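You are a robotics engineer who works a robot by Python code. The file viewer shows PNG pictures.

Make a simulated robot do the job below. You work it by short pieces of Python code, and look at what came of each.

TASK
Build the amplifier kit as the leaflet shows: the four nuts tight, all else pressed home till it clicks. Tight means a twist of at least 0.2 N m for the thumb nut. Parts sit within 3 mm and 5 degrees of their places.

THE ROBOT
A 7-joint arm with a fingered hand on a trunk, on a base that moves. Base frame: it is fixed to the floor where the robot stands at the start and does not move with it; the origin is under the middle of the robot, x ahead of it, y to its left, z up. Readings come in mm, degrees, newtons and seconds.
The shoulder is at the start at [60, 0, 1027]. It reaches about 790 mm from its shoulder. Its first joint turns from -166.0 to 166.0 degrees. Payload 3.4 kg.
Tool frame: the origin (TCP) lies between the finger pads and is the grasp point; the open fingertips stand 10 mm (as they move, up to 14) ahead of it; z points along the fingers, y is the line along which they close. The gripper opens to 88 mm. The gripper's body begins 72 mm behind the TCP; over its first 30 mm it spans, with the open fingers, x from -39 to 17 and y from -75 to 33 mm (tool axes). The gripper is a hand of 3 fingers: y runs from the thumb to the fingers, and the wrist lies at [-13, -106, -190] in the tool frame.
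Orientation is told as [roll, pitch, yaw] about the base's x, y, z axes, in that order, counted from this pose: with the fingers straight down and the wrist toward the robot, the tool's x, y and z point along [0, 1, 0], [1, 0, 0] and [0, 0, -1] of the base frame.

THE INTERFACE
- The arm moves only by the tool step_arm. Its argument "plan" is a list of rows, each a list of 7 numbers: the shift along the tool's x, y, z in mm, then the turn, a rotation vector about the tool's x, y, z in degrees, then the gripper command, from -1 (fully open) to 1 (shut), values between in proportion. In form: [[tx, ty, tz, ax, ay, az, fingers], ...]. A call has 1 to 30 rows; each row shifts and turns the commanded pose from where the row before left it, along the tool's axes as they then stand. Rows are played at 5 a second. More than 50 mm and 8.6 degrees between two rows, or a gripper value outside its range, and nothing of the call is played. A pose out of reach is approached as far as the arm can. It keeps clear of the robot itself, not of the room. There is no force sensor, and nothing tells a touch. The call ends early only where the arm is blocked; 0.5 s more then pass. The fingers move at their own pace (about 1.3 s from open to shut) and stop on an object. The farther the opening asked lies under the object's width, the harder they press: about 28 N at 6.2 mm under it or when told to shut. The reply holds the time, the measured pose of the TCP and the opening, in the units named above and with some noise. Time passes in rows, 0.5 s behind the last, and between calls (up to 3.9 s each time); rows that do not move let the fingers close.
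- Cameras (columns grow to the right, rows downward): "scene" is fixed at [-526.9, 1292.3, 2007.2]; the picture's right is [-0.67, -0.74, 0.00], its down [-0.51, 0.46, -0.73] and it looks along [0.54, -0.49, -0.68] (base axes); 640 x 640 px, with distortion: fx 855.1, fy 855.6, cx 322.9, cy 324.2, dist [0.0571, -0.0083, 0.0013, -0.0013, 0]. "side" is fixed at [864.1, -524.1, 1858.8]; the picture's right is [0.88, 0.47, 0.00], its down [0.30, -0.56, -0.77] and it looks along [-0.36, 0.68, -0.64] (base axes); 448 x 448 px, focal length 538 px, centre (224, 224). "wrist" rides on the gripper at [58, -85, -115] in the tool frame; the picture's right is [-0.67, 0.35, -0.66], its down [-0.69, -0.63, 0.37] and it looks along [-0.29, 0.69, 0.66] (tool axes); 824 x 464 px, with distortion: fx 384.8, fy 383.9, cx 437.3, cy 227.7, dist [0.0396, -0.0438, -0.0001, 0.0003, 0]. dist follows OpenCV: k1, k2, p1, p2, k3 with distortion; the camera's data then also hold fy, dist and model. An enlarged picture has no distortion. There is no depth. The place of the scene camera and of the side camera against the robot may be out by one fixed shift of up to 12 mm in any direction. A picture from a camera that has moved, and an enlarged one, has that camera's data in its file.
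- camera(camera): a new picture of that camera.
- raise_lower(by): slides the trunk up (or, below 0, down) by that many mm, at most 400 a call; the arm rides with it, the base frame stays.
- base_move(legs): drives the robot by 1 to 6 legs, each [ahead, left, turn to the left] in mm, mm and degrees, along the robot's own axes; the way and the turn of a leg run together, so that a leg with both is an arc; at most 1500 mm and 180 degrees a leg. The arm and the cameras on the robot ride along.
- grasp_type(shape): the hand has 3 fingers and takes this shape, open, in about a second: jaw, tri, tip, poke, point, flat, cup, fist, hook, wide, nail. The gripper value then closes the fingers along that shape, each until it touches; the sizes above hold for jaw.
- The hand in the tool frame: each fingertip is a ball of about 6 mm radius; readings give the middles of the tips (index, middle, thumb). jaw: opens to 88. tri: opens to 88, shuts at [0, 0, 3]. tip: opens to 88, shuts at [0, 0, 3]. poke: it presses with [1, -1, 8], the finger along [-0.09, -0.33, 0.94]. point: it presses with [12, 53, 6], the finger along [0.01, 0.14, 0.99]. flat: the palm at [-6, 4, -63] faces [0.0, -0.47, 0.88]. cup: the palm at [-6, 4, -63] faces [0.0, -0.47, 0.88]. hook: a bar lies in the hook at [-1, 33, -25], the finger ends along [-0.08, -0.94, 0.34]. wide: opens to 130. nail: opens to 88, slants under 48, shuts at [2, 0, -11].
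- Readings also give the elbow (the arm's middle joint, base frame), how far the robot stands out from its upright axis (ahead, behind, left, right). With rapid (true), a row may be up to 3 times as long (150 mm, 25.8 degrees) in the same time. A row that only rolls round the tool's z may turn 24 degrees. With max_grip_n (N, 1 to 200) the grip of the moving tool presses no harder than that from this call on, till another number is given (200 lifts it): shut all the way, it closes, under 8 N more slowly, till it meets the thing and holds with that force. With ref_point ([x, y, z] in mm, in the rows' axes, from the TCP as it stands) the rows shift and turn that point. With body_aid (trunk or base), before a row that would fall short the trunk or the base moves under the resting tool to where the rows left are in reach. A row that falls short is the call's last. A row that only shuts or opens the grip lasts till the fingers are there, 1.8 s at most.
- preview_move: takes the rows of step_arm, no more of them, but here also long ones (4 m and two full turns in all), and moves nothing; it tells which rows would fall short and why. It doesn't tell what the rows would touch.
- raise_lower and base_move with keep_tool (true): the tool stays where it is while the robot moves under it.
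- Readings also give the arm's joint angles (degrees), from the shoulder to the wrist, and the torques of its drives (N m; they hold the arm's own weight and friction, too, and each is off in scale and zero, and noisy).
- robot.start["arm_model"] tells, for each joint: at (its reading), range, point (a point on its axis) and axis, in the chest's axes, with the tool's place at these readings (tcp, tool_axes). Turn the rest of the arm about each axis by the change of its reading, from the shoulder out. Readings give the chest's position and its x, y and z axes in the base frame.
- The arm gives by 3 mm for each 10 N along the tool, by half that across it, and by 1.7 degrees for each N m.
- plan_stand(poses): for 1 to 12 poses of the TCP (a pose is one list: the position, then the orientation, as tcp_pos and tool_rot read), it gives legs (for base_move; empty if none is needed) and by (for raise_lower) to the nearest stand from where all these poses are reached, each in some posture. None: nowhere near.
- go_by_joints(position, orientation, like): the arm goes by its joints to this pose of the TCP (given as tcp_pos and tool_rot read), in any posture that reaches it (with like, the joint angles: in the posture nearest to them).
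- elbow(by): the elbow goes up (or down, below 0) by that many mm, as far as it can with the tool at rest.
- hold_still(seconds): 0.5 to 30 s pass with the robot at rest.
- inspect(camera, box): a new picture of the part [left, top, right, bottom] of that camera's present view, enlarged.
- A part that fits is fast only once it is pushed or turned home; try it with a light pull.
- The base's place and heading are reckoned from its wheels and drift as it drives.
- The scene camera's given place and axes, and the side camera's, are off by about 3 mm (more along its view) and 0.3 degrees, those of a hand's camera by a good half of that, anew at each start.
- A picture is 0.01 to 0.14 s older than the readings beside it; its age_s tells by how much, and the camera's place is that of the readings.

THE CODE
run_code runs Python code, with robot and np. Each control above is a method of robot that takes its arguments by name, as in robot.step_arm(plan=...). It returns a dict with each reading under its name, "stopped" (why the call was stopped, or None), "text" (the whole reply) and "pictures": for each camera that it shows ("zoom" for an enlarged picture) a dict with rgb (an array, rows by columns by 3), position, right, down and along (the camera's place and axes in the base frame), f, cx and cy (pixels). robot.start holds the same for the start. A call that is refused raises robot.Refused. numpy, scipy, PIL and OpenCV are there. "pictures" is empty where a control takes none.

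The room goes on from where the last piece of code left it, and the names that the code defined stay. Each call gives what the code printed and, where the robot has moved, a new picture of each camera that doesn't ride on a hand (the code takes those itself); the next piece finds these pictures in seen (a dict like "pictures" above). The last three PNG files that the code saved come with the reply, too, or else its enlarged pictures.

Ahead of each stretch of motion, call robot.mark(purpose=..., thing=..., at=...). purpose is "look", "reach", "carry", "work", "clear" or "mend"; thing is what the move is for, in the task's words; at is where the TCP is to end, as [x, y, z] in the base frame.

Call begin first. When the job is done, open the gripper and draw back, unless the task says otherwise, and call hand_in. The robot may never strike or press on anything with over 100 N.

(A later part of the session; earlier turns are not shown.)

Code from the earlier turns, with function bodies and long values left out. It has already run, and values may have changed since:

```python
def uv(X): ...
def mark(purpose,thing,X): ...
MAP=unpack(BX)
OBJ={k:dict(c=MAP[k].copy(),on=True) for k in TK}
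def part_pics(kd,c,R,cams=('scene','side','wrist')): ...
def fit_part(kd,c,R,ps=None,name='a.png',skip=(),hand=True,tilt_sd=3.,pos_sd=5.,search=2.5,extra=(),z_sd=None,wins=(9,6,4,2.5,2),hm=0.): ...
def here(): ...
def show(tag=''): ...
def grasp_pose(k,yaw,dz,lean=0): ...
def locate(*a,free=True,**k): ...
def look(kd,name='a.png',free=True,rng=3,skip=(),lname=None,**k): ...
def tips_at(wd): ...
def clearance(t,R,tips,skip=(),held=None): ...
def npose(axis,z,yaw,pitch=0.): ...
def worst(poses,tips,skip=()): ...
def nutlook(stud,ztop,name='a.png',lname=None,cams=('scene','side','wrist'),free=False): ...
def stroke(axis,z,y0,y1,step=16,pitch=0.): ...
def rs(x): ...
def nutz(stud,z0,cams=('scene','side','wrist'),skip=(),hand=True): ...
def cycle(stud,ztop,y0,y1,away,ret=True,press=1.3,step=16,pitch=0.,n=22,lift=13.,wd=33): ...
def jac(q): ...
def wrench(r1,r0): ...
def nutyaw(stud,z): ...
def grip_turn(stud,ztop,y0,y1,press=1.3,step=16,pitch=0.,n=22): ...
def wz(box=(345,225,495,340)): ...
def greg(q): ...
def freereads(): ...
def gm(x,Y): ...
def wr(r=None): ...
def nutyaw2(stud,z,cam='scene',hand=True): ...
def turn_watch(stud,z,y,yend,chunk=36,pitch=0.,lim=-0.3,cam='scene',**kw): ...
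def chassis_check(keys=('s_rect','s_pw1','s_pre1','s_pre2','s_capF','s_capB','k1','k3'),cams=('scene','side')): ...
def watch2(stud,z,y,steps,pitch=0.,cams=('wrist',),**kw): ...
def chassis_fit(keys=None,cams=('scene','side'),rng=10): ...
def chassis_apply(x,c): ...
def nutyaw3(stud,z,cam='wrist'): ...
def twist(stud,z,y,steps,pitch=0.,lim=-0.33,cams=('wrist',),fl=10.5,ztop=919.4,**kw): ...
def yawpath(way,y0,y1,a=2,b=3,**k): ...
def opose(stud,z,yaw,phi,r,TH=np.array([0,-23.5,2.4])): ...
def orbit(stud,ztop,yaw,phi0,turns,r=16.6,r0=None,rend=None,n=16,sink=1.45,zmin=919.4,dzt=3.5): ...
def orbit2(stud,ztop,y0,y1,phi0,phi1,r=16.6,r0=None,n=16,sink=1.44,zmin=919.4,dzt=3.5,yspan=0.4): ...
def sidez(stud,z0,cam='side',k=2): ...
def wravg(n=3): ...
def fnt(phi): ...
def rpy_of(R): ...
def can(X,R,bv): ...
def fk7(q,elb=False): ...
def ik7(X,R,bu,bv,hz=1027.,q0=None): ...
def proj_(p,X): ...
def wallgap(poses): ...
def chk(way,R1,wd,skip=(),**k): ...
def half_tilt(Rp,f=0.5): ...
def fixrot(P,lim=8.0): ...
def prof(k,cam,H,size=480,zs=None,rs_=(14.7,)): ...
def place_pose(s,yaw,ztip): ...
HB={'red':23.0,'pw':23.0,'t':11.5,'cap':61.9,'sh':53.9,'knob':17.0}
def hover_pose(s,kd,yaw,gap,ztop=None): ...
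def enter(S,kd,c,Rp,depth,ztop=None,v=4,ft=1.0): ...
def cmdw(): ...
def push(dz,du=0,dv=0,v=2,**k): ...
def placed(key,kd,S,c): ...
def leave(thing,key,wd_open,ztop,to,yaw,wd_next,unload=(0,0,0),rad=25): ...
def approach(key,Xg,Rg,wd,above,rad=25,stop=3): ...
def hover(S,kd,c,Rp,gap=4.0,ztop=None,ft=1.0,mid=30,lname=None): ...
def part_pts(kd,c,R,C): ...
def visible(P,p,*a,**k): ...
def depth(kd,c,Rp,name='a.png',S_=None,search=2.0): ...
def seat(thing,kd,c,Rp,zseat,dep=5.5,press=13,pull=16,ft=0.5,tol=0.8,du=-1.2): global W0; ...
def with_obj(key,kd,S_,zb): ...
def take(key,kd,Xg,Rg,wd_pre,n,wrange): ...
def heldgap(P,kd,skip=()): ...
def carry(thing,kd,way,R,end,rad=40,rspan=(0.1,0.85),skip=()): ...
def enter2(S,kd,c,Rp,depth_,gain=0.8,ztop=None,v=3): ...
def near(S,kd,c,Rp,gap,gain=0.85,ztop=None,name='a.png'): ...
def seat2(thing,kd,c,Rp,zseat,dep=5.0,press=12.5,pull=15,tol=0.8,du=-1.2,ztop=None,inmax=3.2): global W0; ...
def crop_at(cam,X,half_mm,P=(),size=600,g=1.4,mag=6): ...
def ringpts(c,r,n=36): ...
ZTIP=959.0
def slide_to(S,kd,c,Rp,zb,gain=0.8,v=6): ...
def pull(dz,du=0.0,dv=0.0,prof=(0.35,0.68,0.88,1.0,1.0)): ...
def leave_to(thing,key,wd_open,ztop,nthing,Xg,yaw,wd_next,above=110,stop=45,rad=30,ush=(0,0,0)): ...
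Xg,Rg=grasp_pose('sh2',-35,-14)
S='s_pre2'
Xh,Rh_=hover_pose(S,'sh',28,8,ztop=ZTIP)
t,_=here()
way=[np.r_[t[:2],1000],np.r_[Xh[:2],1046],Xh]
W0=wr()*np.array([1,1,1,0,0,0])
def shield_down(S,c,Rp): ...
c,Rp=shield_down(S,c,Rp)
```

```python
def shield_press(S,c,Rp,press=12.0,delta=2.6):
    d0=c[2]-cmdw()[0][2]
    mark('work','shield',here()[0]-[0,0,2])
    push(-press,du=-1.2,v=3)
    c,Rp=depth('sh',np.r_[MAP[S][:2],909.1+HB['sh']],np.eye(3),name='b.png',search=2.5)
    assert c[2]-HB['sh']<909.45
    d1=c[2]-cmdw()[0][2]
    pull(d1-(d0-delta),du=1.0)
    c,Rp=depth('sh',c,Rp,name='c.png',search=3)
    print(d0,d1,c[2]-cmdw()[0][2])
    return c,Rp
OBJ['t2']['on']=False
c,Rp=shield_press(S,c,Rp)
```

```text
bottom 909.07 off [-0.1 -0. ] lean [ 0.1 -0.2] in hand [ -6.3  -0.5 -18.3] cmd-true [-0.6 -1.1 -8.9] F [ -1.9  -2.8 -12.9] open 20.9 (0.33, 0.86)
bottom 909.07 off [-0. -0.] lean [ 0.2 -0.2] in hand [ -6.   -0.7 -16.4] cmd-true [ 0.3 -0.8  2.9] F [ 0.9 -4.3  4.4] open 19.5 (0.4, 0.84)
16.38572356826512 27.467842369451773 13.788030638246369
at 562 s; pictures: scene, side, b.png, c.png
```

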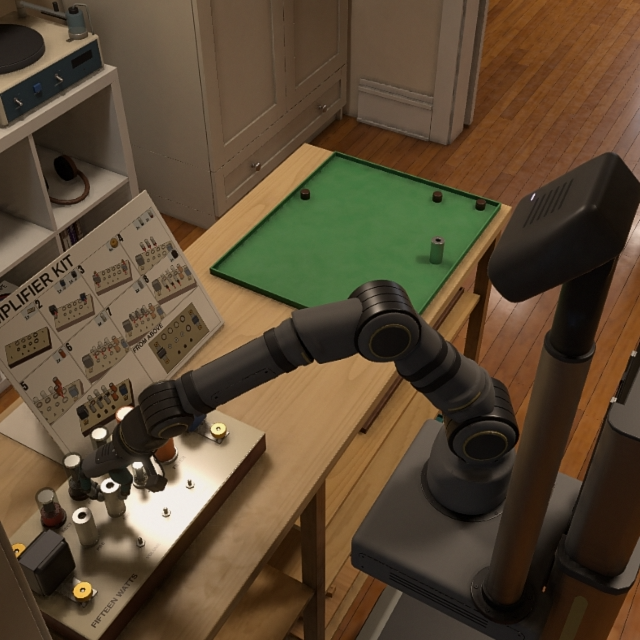

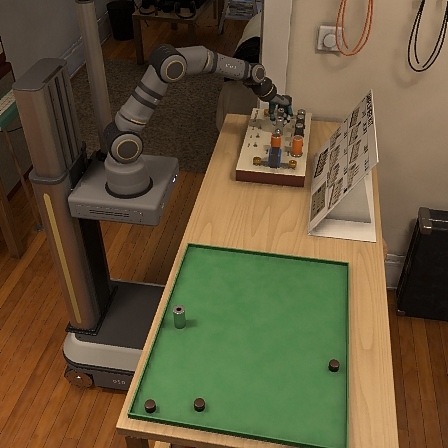

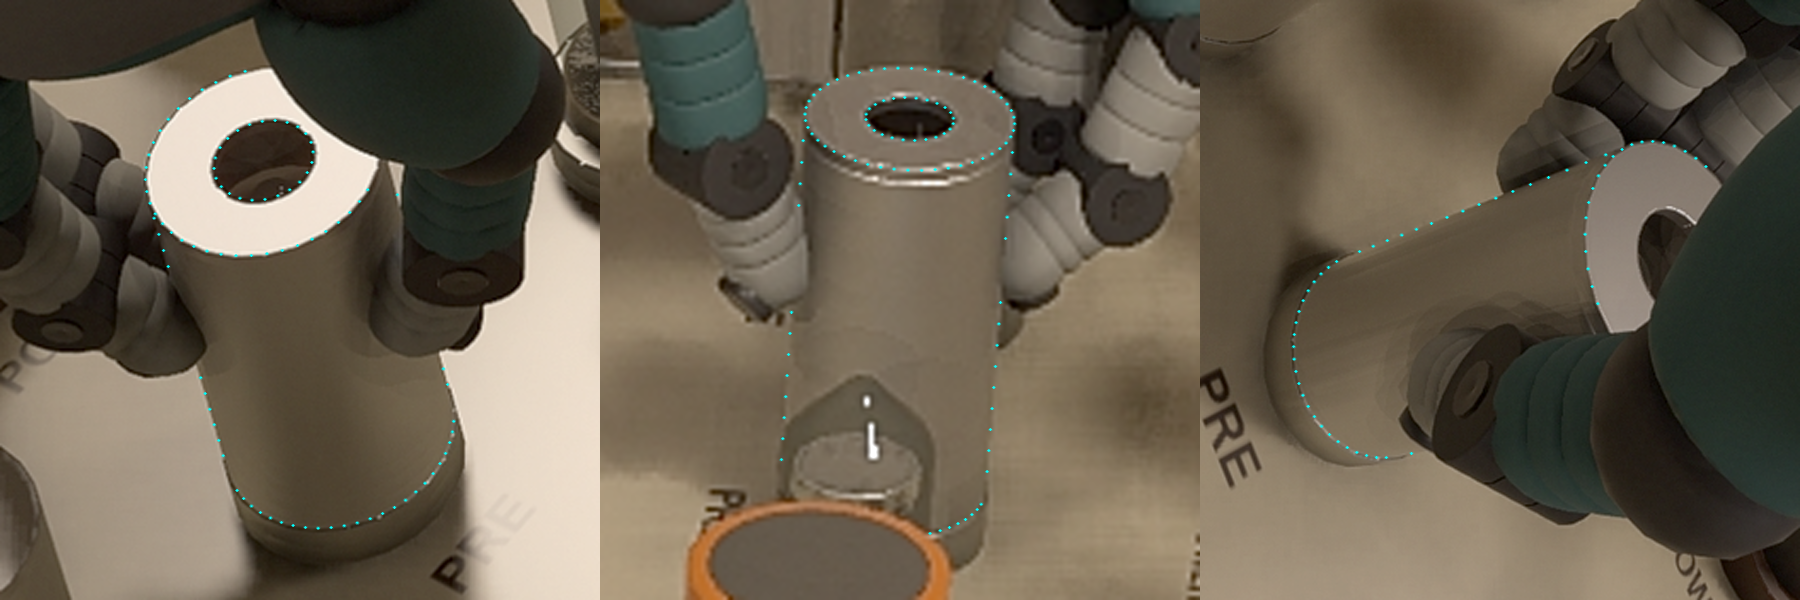

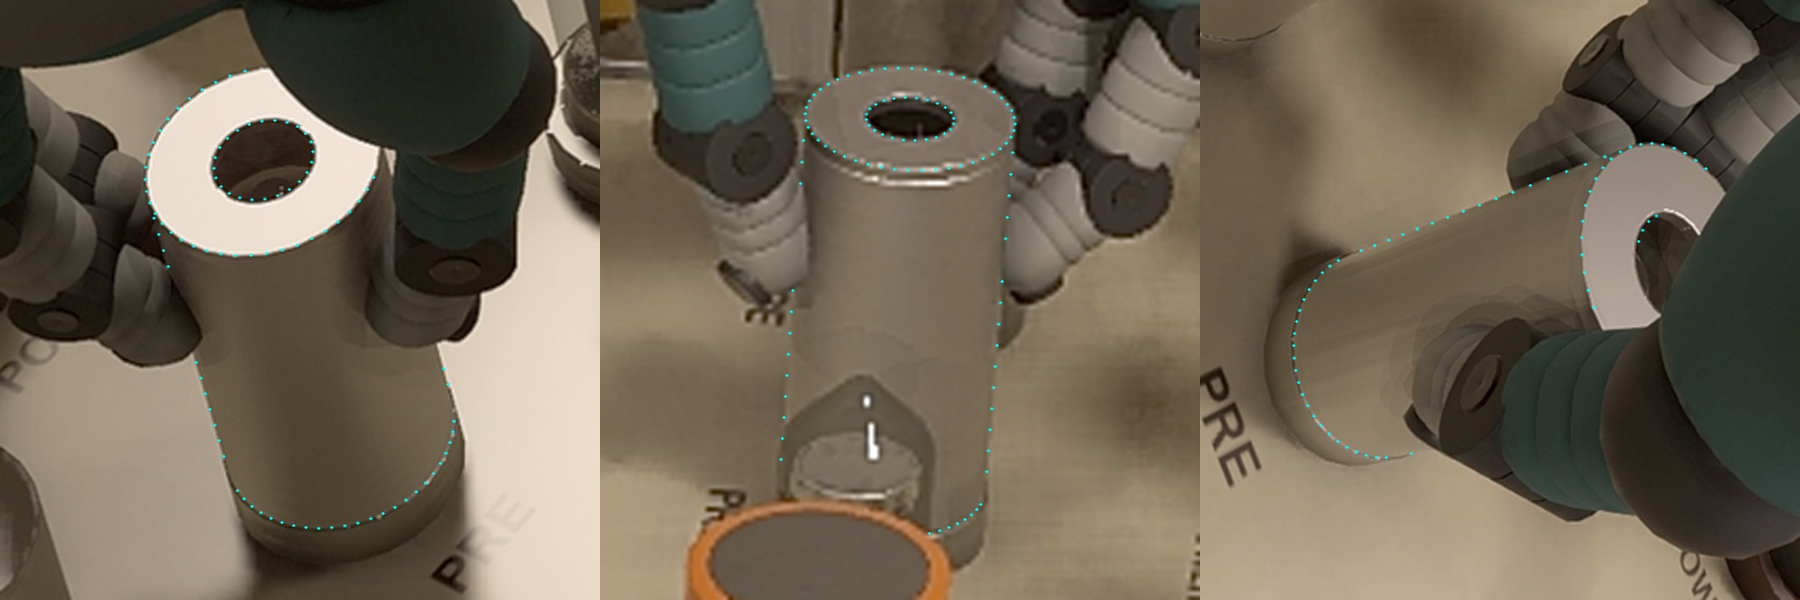

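```python
placed('sh2','sh',S,c)
Xg,Rg=grasp_pose('sh3',-35,-14)
print(uv(Xg), ik7(Xg,Rg,66,560))
r_=leave('shield','sh2',38,975,Xg+[0,0,115],-35,48)
show()
cs,Rs=fit_part('sh',OBJ['sh2']['c'],np.eye(3),ps=part_pics('sh',OBJ['sh2']['c'],np.eye(3),('scene','side')),hm=-1,name='a.png')[:2]
locate(6,name='loc.png')
```

```text
[413.37  46.21 897.13] (array([ 68.,  44.,   0.,  71.,  32.,  37., -54.]), np.float64(0.0))
way (26, (11.9, 'pwB', 8, 28))
every row is in reach
fingertips at the last pose, as now bent (base frame): [[403.0, 178.0, 1010.0], [402.0, 165.0, 1008.0], [372.0, 182.0, 1010.0]]
 t 569.1 tcp uv [ 413.19   44.72 1015.01] rpy [ -0.25   0.04 -34.74] meas-cmd [-0.17 -1.49  2.88] [-0.23  0.1   0.26] open 46.7 tips [[5.1, 29.2, 3.8], [-10.2, 31.0, 3.5], [-0.3, -29.9, 3.1]] 
part sh uv [568.41 895.32 963.58] lean to u,v (deg) [ 0.23 -0.1 ] yaw -18.57 (0.32, 0.85) sd [0.08 0.05 0.1  0.15 0.15 0.  ] [('scene', 128), ('side', 112)]
locate: tcp uv [ 413.36   45.83 1014.52] rpy [ -0.27   0.03 -34.74] shift [ 0.17  1.11 -0.49] rot [-0.02 -0.    0.  ] (0.23, 0.95) n 174 sd [0.18 0.27 0.51]
at 569 s; pictures: scene, side, a.png, loc.png
```

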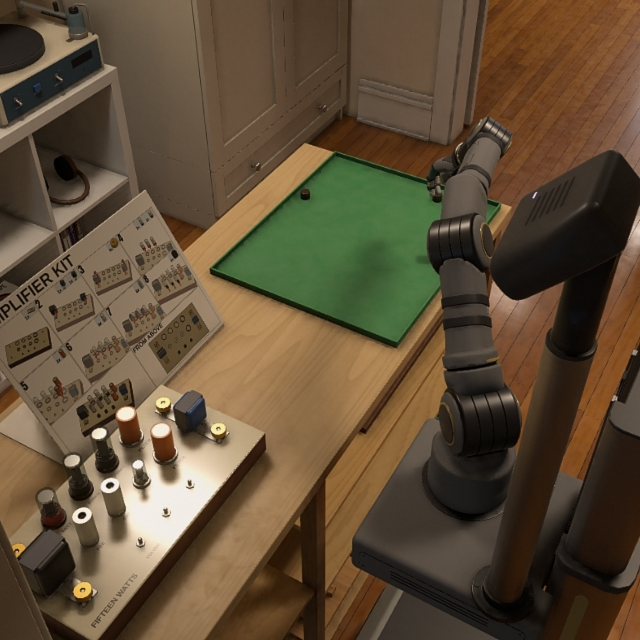

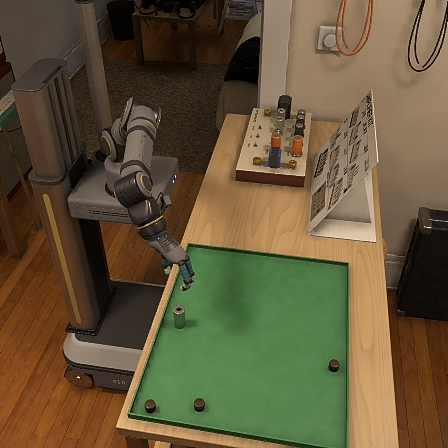

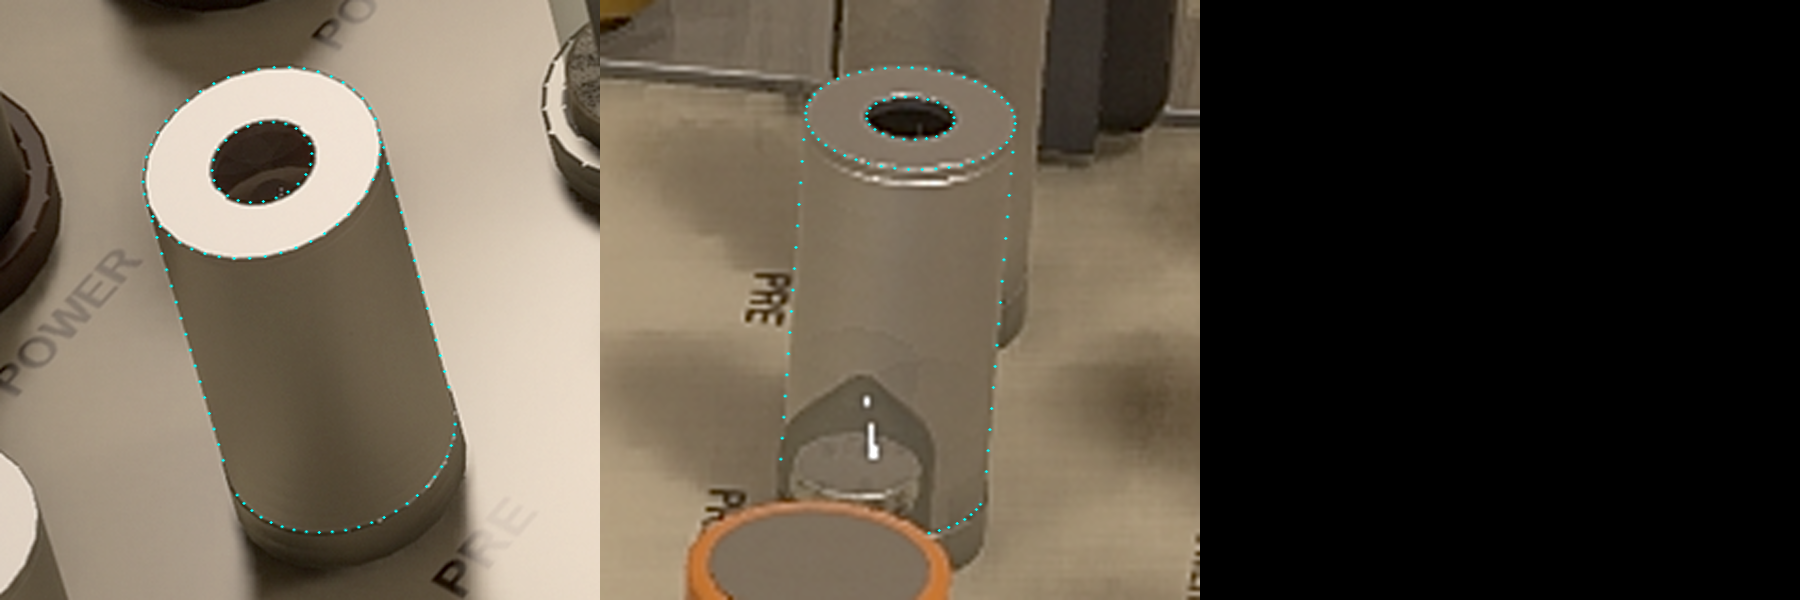

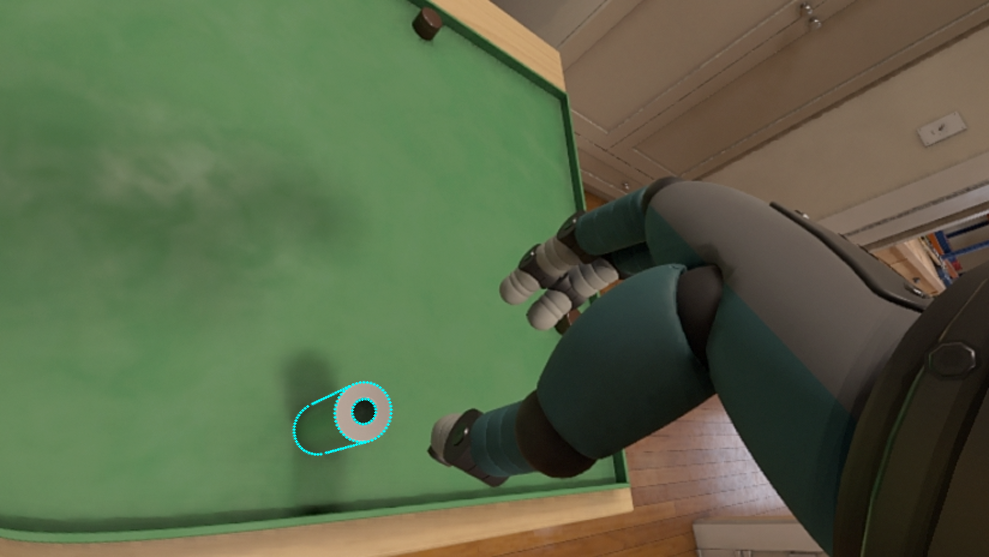

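```python
show()
print(uv(here()[0]), uv(cmdw()[0]), uv(Xg), S, [(k,OBJ[k]['on']) for k in ('sh1','sh2','sh3','t3')])
p=robot.camera(camera='side'); print({k:v for k,v in p.items() if k not in('pictures','text')})
```

```text
t 569.1 tcp uv [ 413.36   45.83 1014.52] rpy [ -0.27   0.03 -34.74] meas-cmd [0. 0. 0.] [-0.16  0.07  0.18] open 46.7 tips [[5.1, 29.2, 3.8], [-10.2, 31.0, 3.5], [-0.3, -29.9, 3.1]] 
[ 413.36   45.83 1014.52] [ 413.36   45.83 1014.52] [413.37  46.21 897.13] s_pre2 [('sh1', True), ('sh2', True), ('sh3', True), ('t3', True)]
{'stopped': None, 'taken': ''}
at 569 s; pictures: none, as the robot has not moved
```

```python
GOFF=[1.4,1.2]
Xg,Rg=grasp_pose('sh3',-35,-14)
mark('reach','shield',Xg)
approach('sh3',Xg,Rg,48,35)
```

```text
way (6, (8.8, 'sh3', 9, -35))
locate: tcp uv [413.55  45.36 899.1 ] rpy [ -0.13   0.07 -35.16] shift [0.   0.62 0.5 ] rot [ 0.02  0.   -0.  ] (0.17, 0.91) n 120 sd [0.15 0.16 0.3 ] 
in hand [ -1.24  -1.84 -12.03]
at 571 s; pictures: scene, side, loc.png
```

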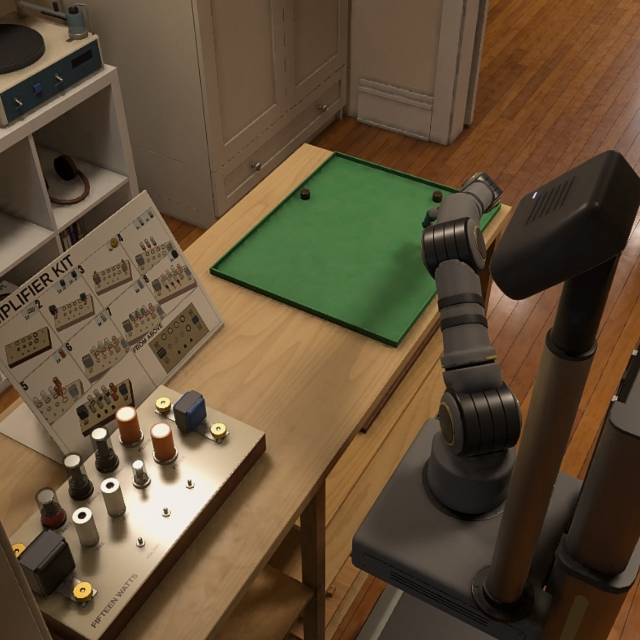

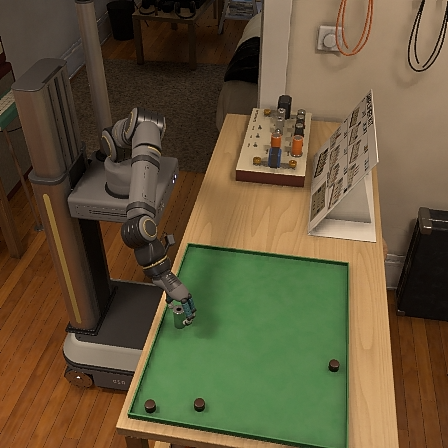

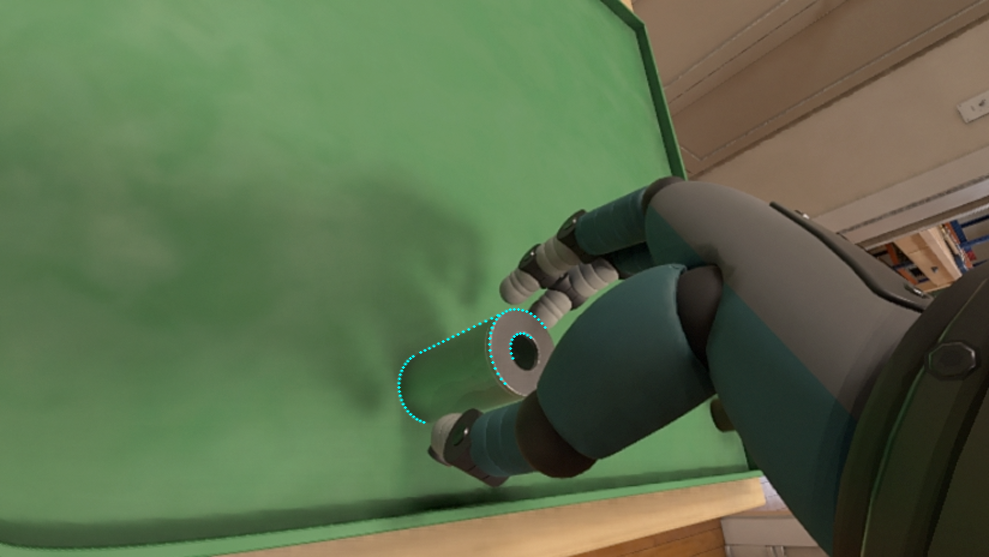

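```python
S='s_pre3'
for yw in (20,28,35):
    Xp,Rp_=place_pose(S,yw,944.0); print(yw,clearance(Xp,Rp_,tips_at(38),('t3','sh3')),ik7(Xp,Rp_,66,560))
c,Rp=take('sh3','sh',Xg,Rg,36,15,(16,26))
Xh,Rh_=hover_pose(S,'sh',28,8,ztop=ZTIP)
t,_=here()
way=[np.r_[t[:2],1000],np.r_[Xh[:2],1050],Xh]
carry('shield','sh',way,Rh_,np.r_[MAP[S][:2],948],rad=36,rspan=(0.12,0.85))
c,Rp=look('sh',hm=-1,free=True,rng=4)
print('bottom',np.round(uv(c-Rp[:,2]*HB['sh'])-uv(np.r_[MAP[S][:2],ZTIP]),2))
```

```text
20 (6.0, 'pwA', 8) (array([-34.,  21.,  -0.,  98., -19.,  26.,  28.]), np.float64(0.0))
28 (8.3, 'pwA', 8) (array([-32.,  21.,  -0.,  98.,  -5.,  24.,   8.]), np.float64(0.0))
35 (11.5, 'pwA', 8) (array([-30.,  22.,   0.,  97.,   8.,  24., -11.]), np.float64(0.0))
 t 572.4 tcp uv [414.18  47.06 898.8 ] rpy [ -0.23   0.   -35.15] meas-cmd [1.03 1.18 1.66] [-0.22  0.06 -0.15] open 17.0 tips [[5.1, 12.6, 3.7], [-9.1, 14.4, 3.1], [0.4, -19.3, 3.1]] 
held [ -3.01  -1.37 -12.32] [-0.03  0.46 -0.22 -0.    0.02 -0.03]
hand (32.9, 'pwA', 7, 28) part (8.4, 't3')
 t 579.0 tcp uv [ 566.84  839.64 1010.75] rpy [ 0.03  0.18 28.13] meas-cmd [-0.82  1.16  1.58] [-0.11  0.14  0.13] open 15.8 tips [[5.3, 12.2, 4.5], [-10.3, 14.2, 3.3], [-2.1, -18.7, 1.2]] 
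locate: tcp uv [ 567.45  839.49 1010.06] rpy [-0.05  0.12 28.12] shift [ 0.61 -0.15 -0.7 ] rot [-0.01 -0.1  -0.01] (0.43, 0.81) n 1036 sd [0.08 0.05 0.08] 
part sh uv [ 568.05  835.39 1024.28] lean to u,v (deg) [1.2  2.42] yaw 44.67 (0.51, 0.83) sd [0.08 0.05 0.09 0.12 0.11 0.  ] [('scene', 113), ('side', 120), ('wrist', 75)]
in hand [ -3.92  -1.43 -14.22] tilt [1.51 2.08]
bottom [-0.95 -2.09 10.84]
at 579 s; pictures: scene, side, a.png
```

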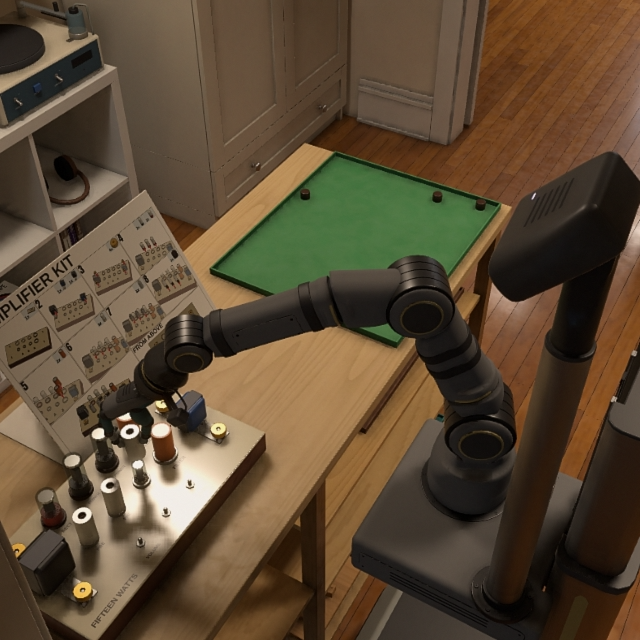

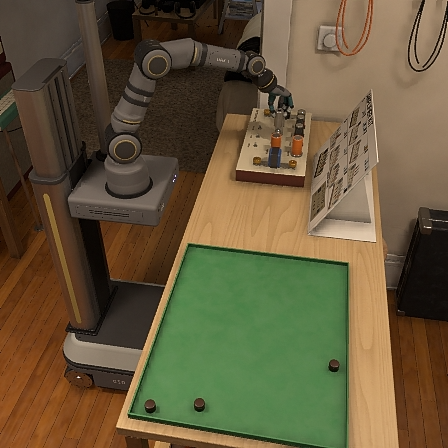

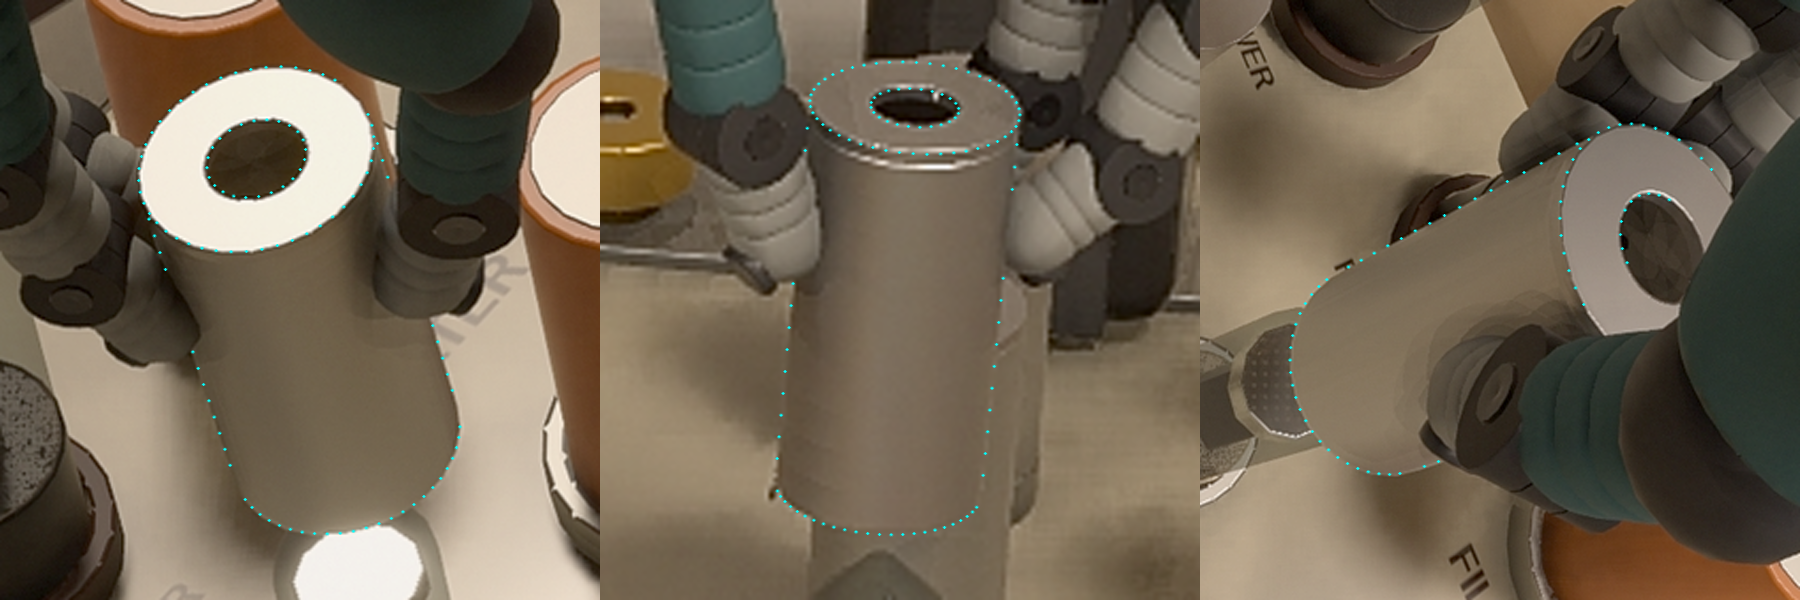

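```python
W0=wr()*np.array([1,1,1,0,0,0])
c,Rp=hover(S,'sh',c,Rp,gap=-1.0,ztop=ZTIP)
print('F',(wr()-W0)[:3]); show()
```

```text
way (1, (27.0, 'pwA', 7, 28))
locate: tcp uv [568.08 839.72 998.3 ] rpy [ 1.5  -2.01 28.12] shift [-0.89 -1.04  0.51] rot [-0.07  0.    0.03] (0.46, 0.8) n 1008 sd [0.06 0.05 0.09] 
part sh uv [ 568.3   834.92 1012.6 ] lean to u,v (deg) [ 0.31 -0.13] yaw 44.72 (0.37, 0.85) sd [0.07 0.04 0.08 0.12 0.11 0.  ] [('scene', 115), ('side', 121), ('wrist', 75)]
in hand [ -3.95  -1.57 -14.47] tilt [1.24 2.22]
bottom [ 0.14 -0.12 -0.9 ]
F [0.15 0.17 0.08]
 t 579.6 tcp uv [568.08 839.72 998.3 ] rpy [ 1.5  -2.01 28.12] meas-cmd [0. 0. 0.] [-0.05  0.03  0.05] open 15.9 tips [[5.3, 12.2, 4.5], [-10.3, 14.2, 3.3], [-1.4, -18.8, 1.9]]
at 580 s; pictures: scene, side, a.png
```

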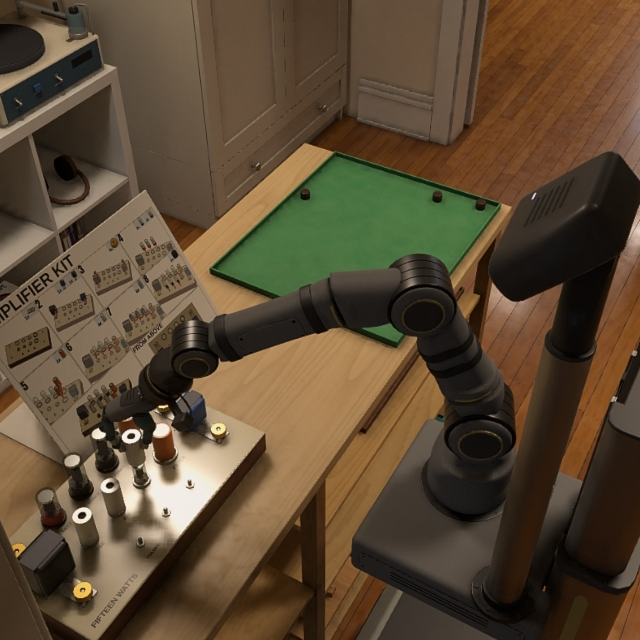

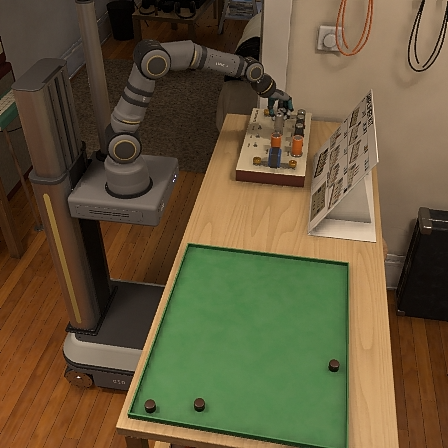

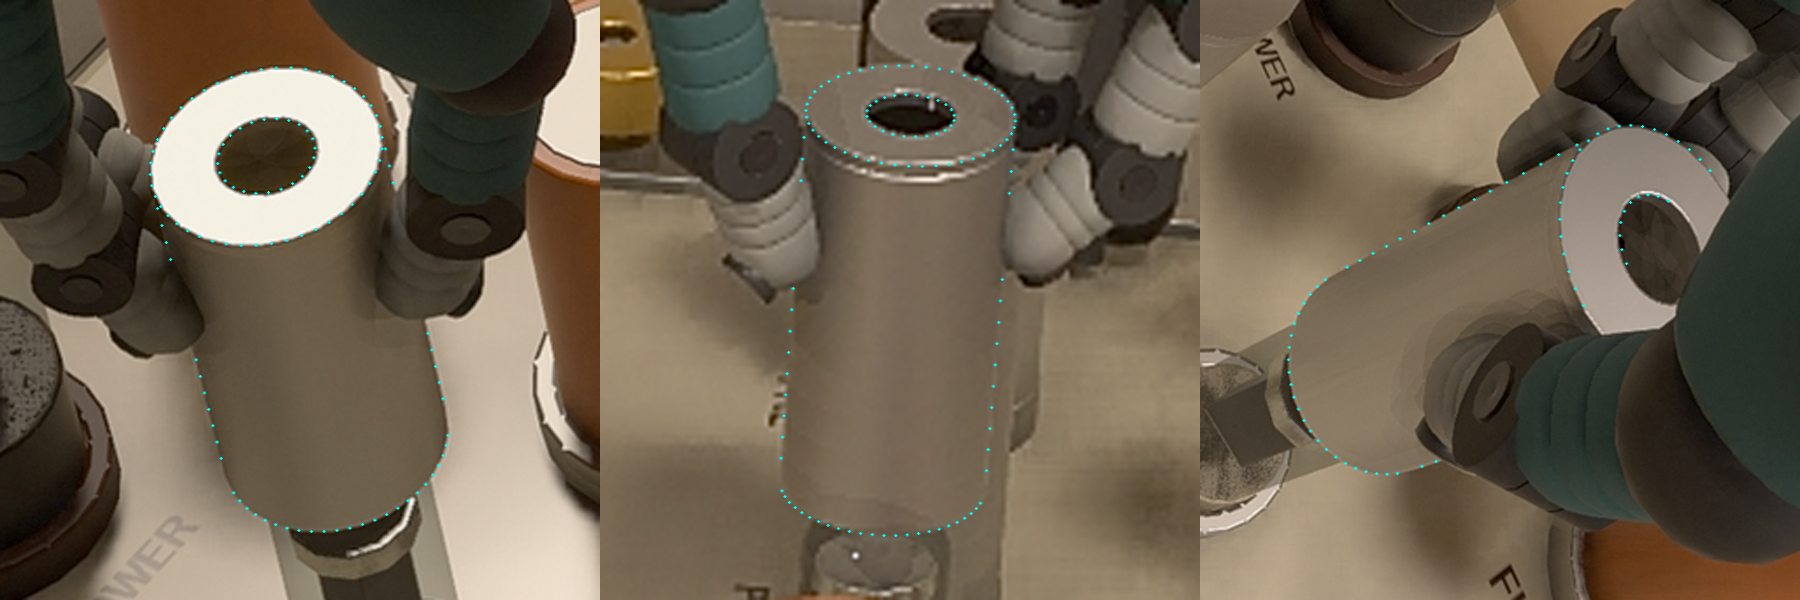

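```python
c,Rp=shield_down(S,c,Rp)
```

```text
F [ 0.79  0.71 -0.9 ]
locate: tcp uv [567.96 839.94 983.77] rpy [ 1.66 -2.11 28.11] shift [0.09 0.5  0.06] rot [0.1  0.01 0.07] (0.38, 0.83) n 1014 sd [0.05 0.04 0.07] 
part sh uv [568.06 835.27 998.02] lean to u,v (deg) [ 0.36 -0.22] yaw 44.71 (0.42, 0.86) sd [0.07 0.04 0.09 0.11 0.11 0.  ] [('scene', 115), ('side', 112), ('wrist', 75)]
in hand [ -3.74  -1.59 -14.43] tilt [1.29 2.32]
bottom [-0.14  0.31 35.4 ]
 t 581.9 tcp uv [567.97 840.41 950.07] rpy [ 1.59 -2.12 28.01] meas-cmd [-0.08  0.66  0.83] [ 0.02 -0.   -0.03] open 16.1 tips [[5.4, 10.6, 3.8], [-8.8, 14.1, 3.8], [0.0, -19.1, 1.7]] 
bottom 909.94 off [-0.3  0.3] lean [-0.4  0.2] in hand [ -3.1  -2.4 -14.8] cmd-true [-0.4 -0.2 -0.6] F [ 0.5  0.6 -1.7] open 16.1 (0.43, 0.84)
top-cmd 15.192192996186122
at 582 s; pictures: scene, side, a.png, b.png
```

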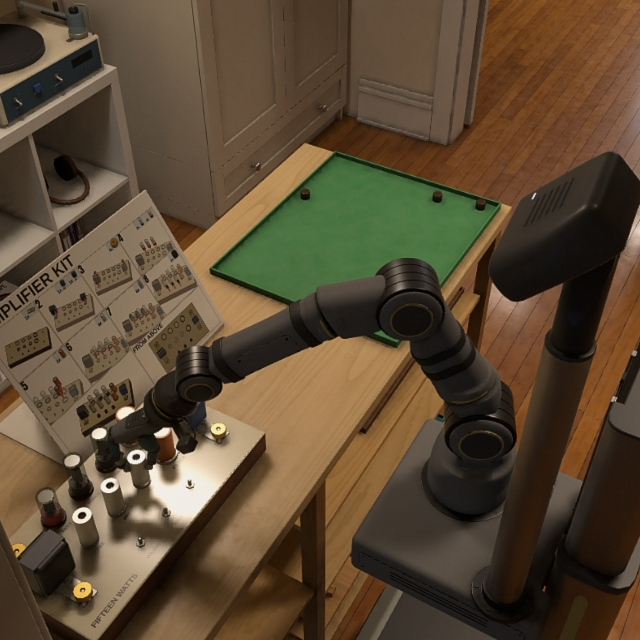

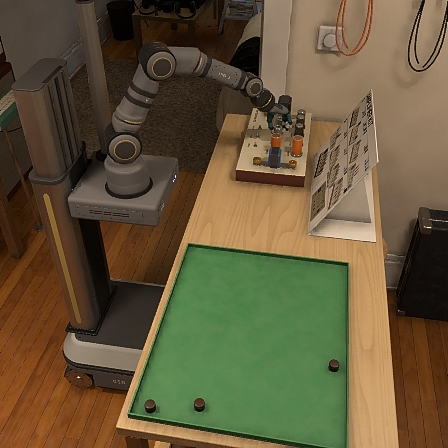

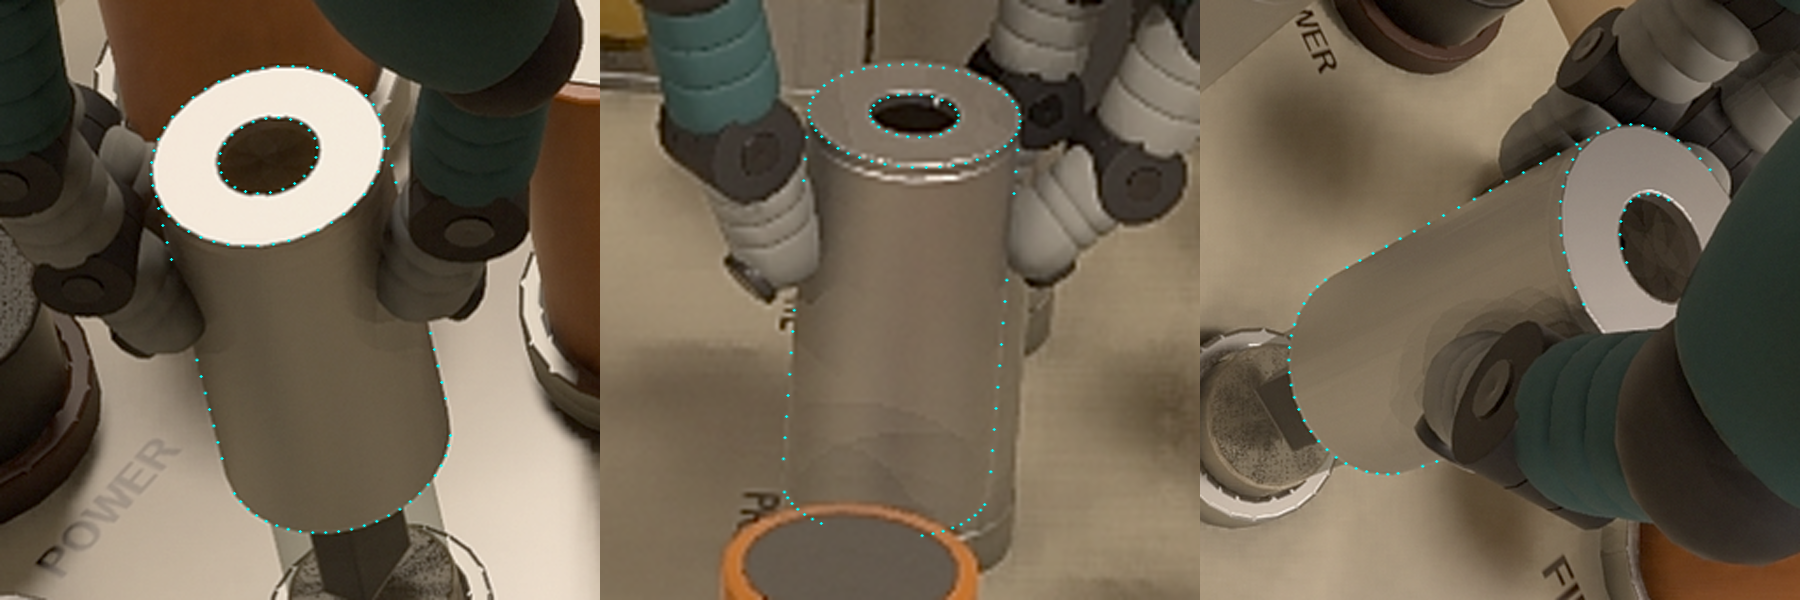

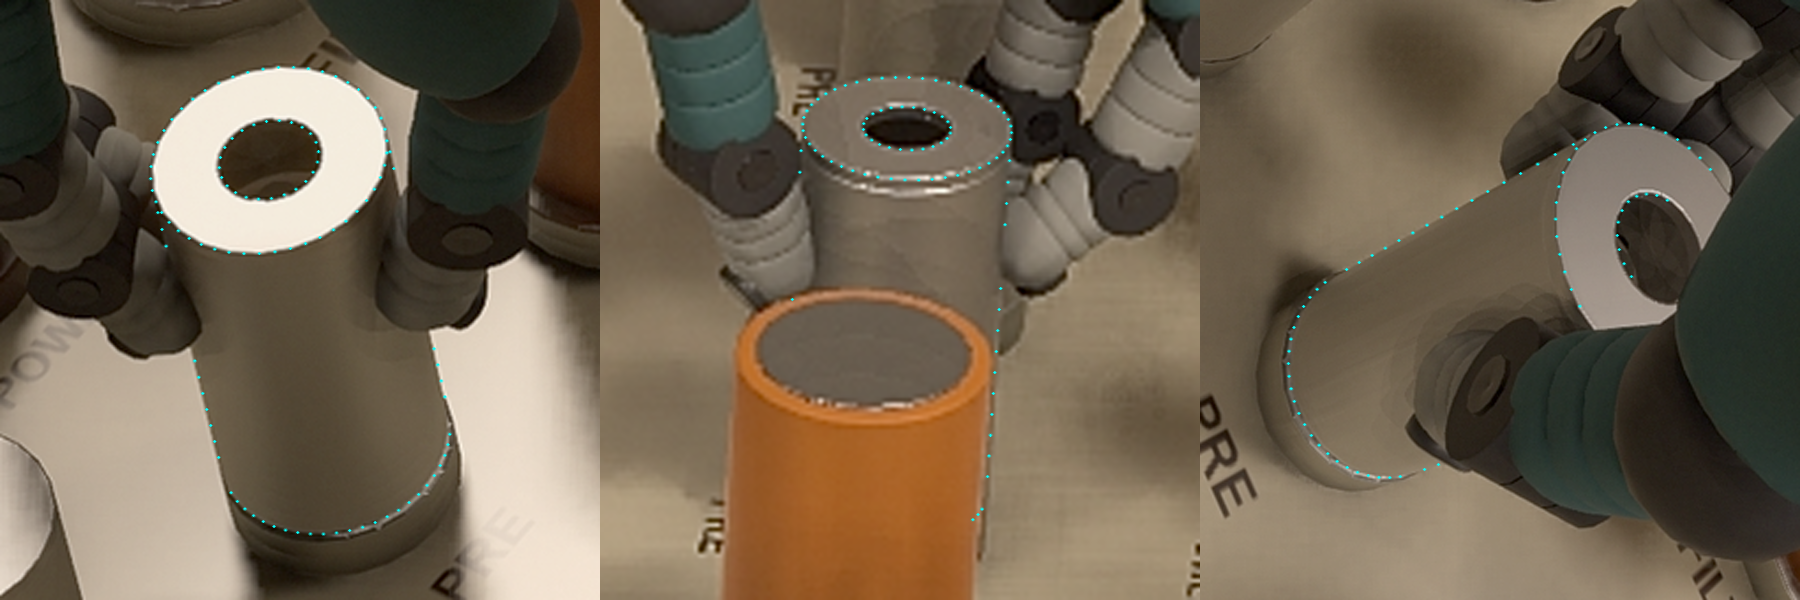

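```python
OBJ['t3']['on']=False
c,Rp=shield_press(S,c,Rp,press=11.5,delta=2.1)
```

```text
bottom 908.99 off [-0.1 -0. ] lean [ 0.4 -0.2] in hand [ -5.5  -1.1 -19.8] cmd-true [ 0.2 -1.7 -6.2] F [ -2.2  -3.5 -10.6] open 16.9 (0.4, 0.86)
bottom 908.97 off [ 0.  -0.1] lean [ 0.1 -0.2] in hand [ -5.4  -0.8 -17.4] cmd-true [ 1.5 -1.2  4.1] F [ 1.7 -3.   3.7] open 15.5 (0.37, 0.85)
15.192192996186122 25.746872875249096 13.072338585199873
at 584 s; pictures: scene, side, b.png, c.png
```

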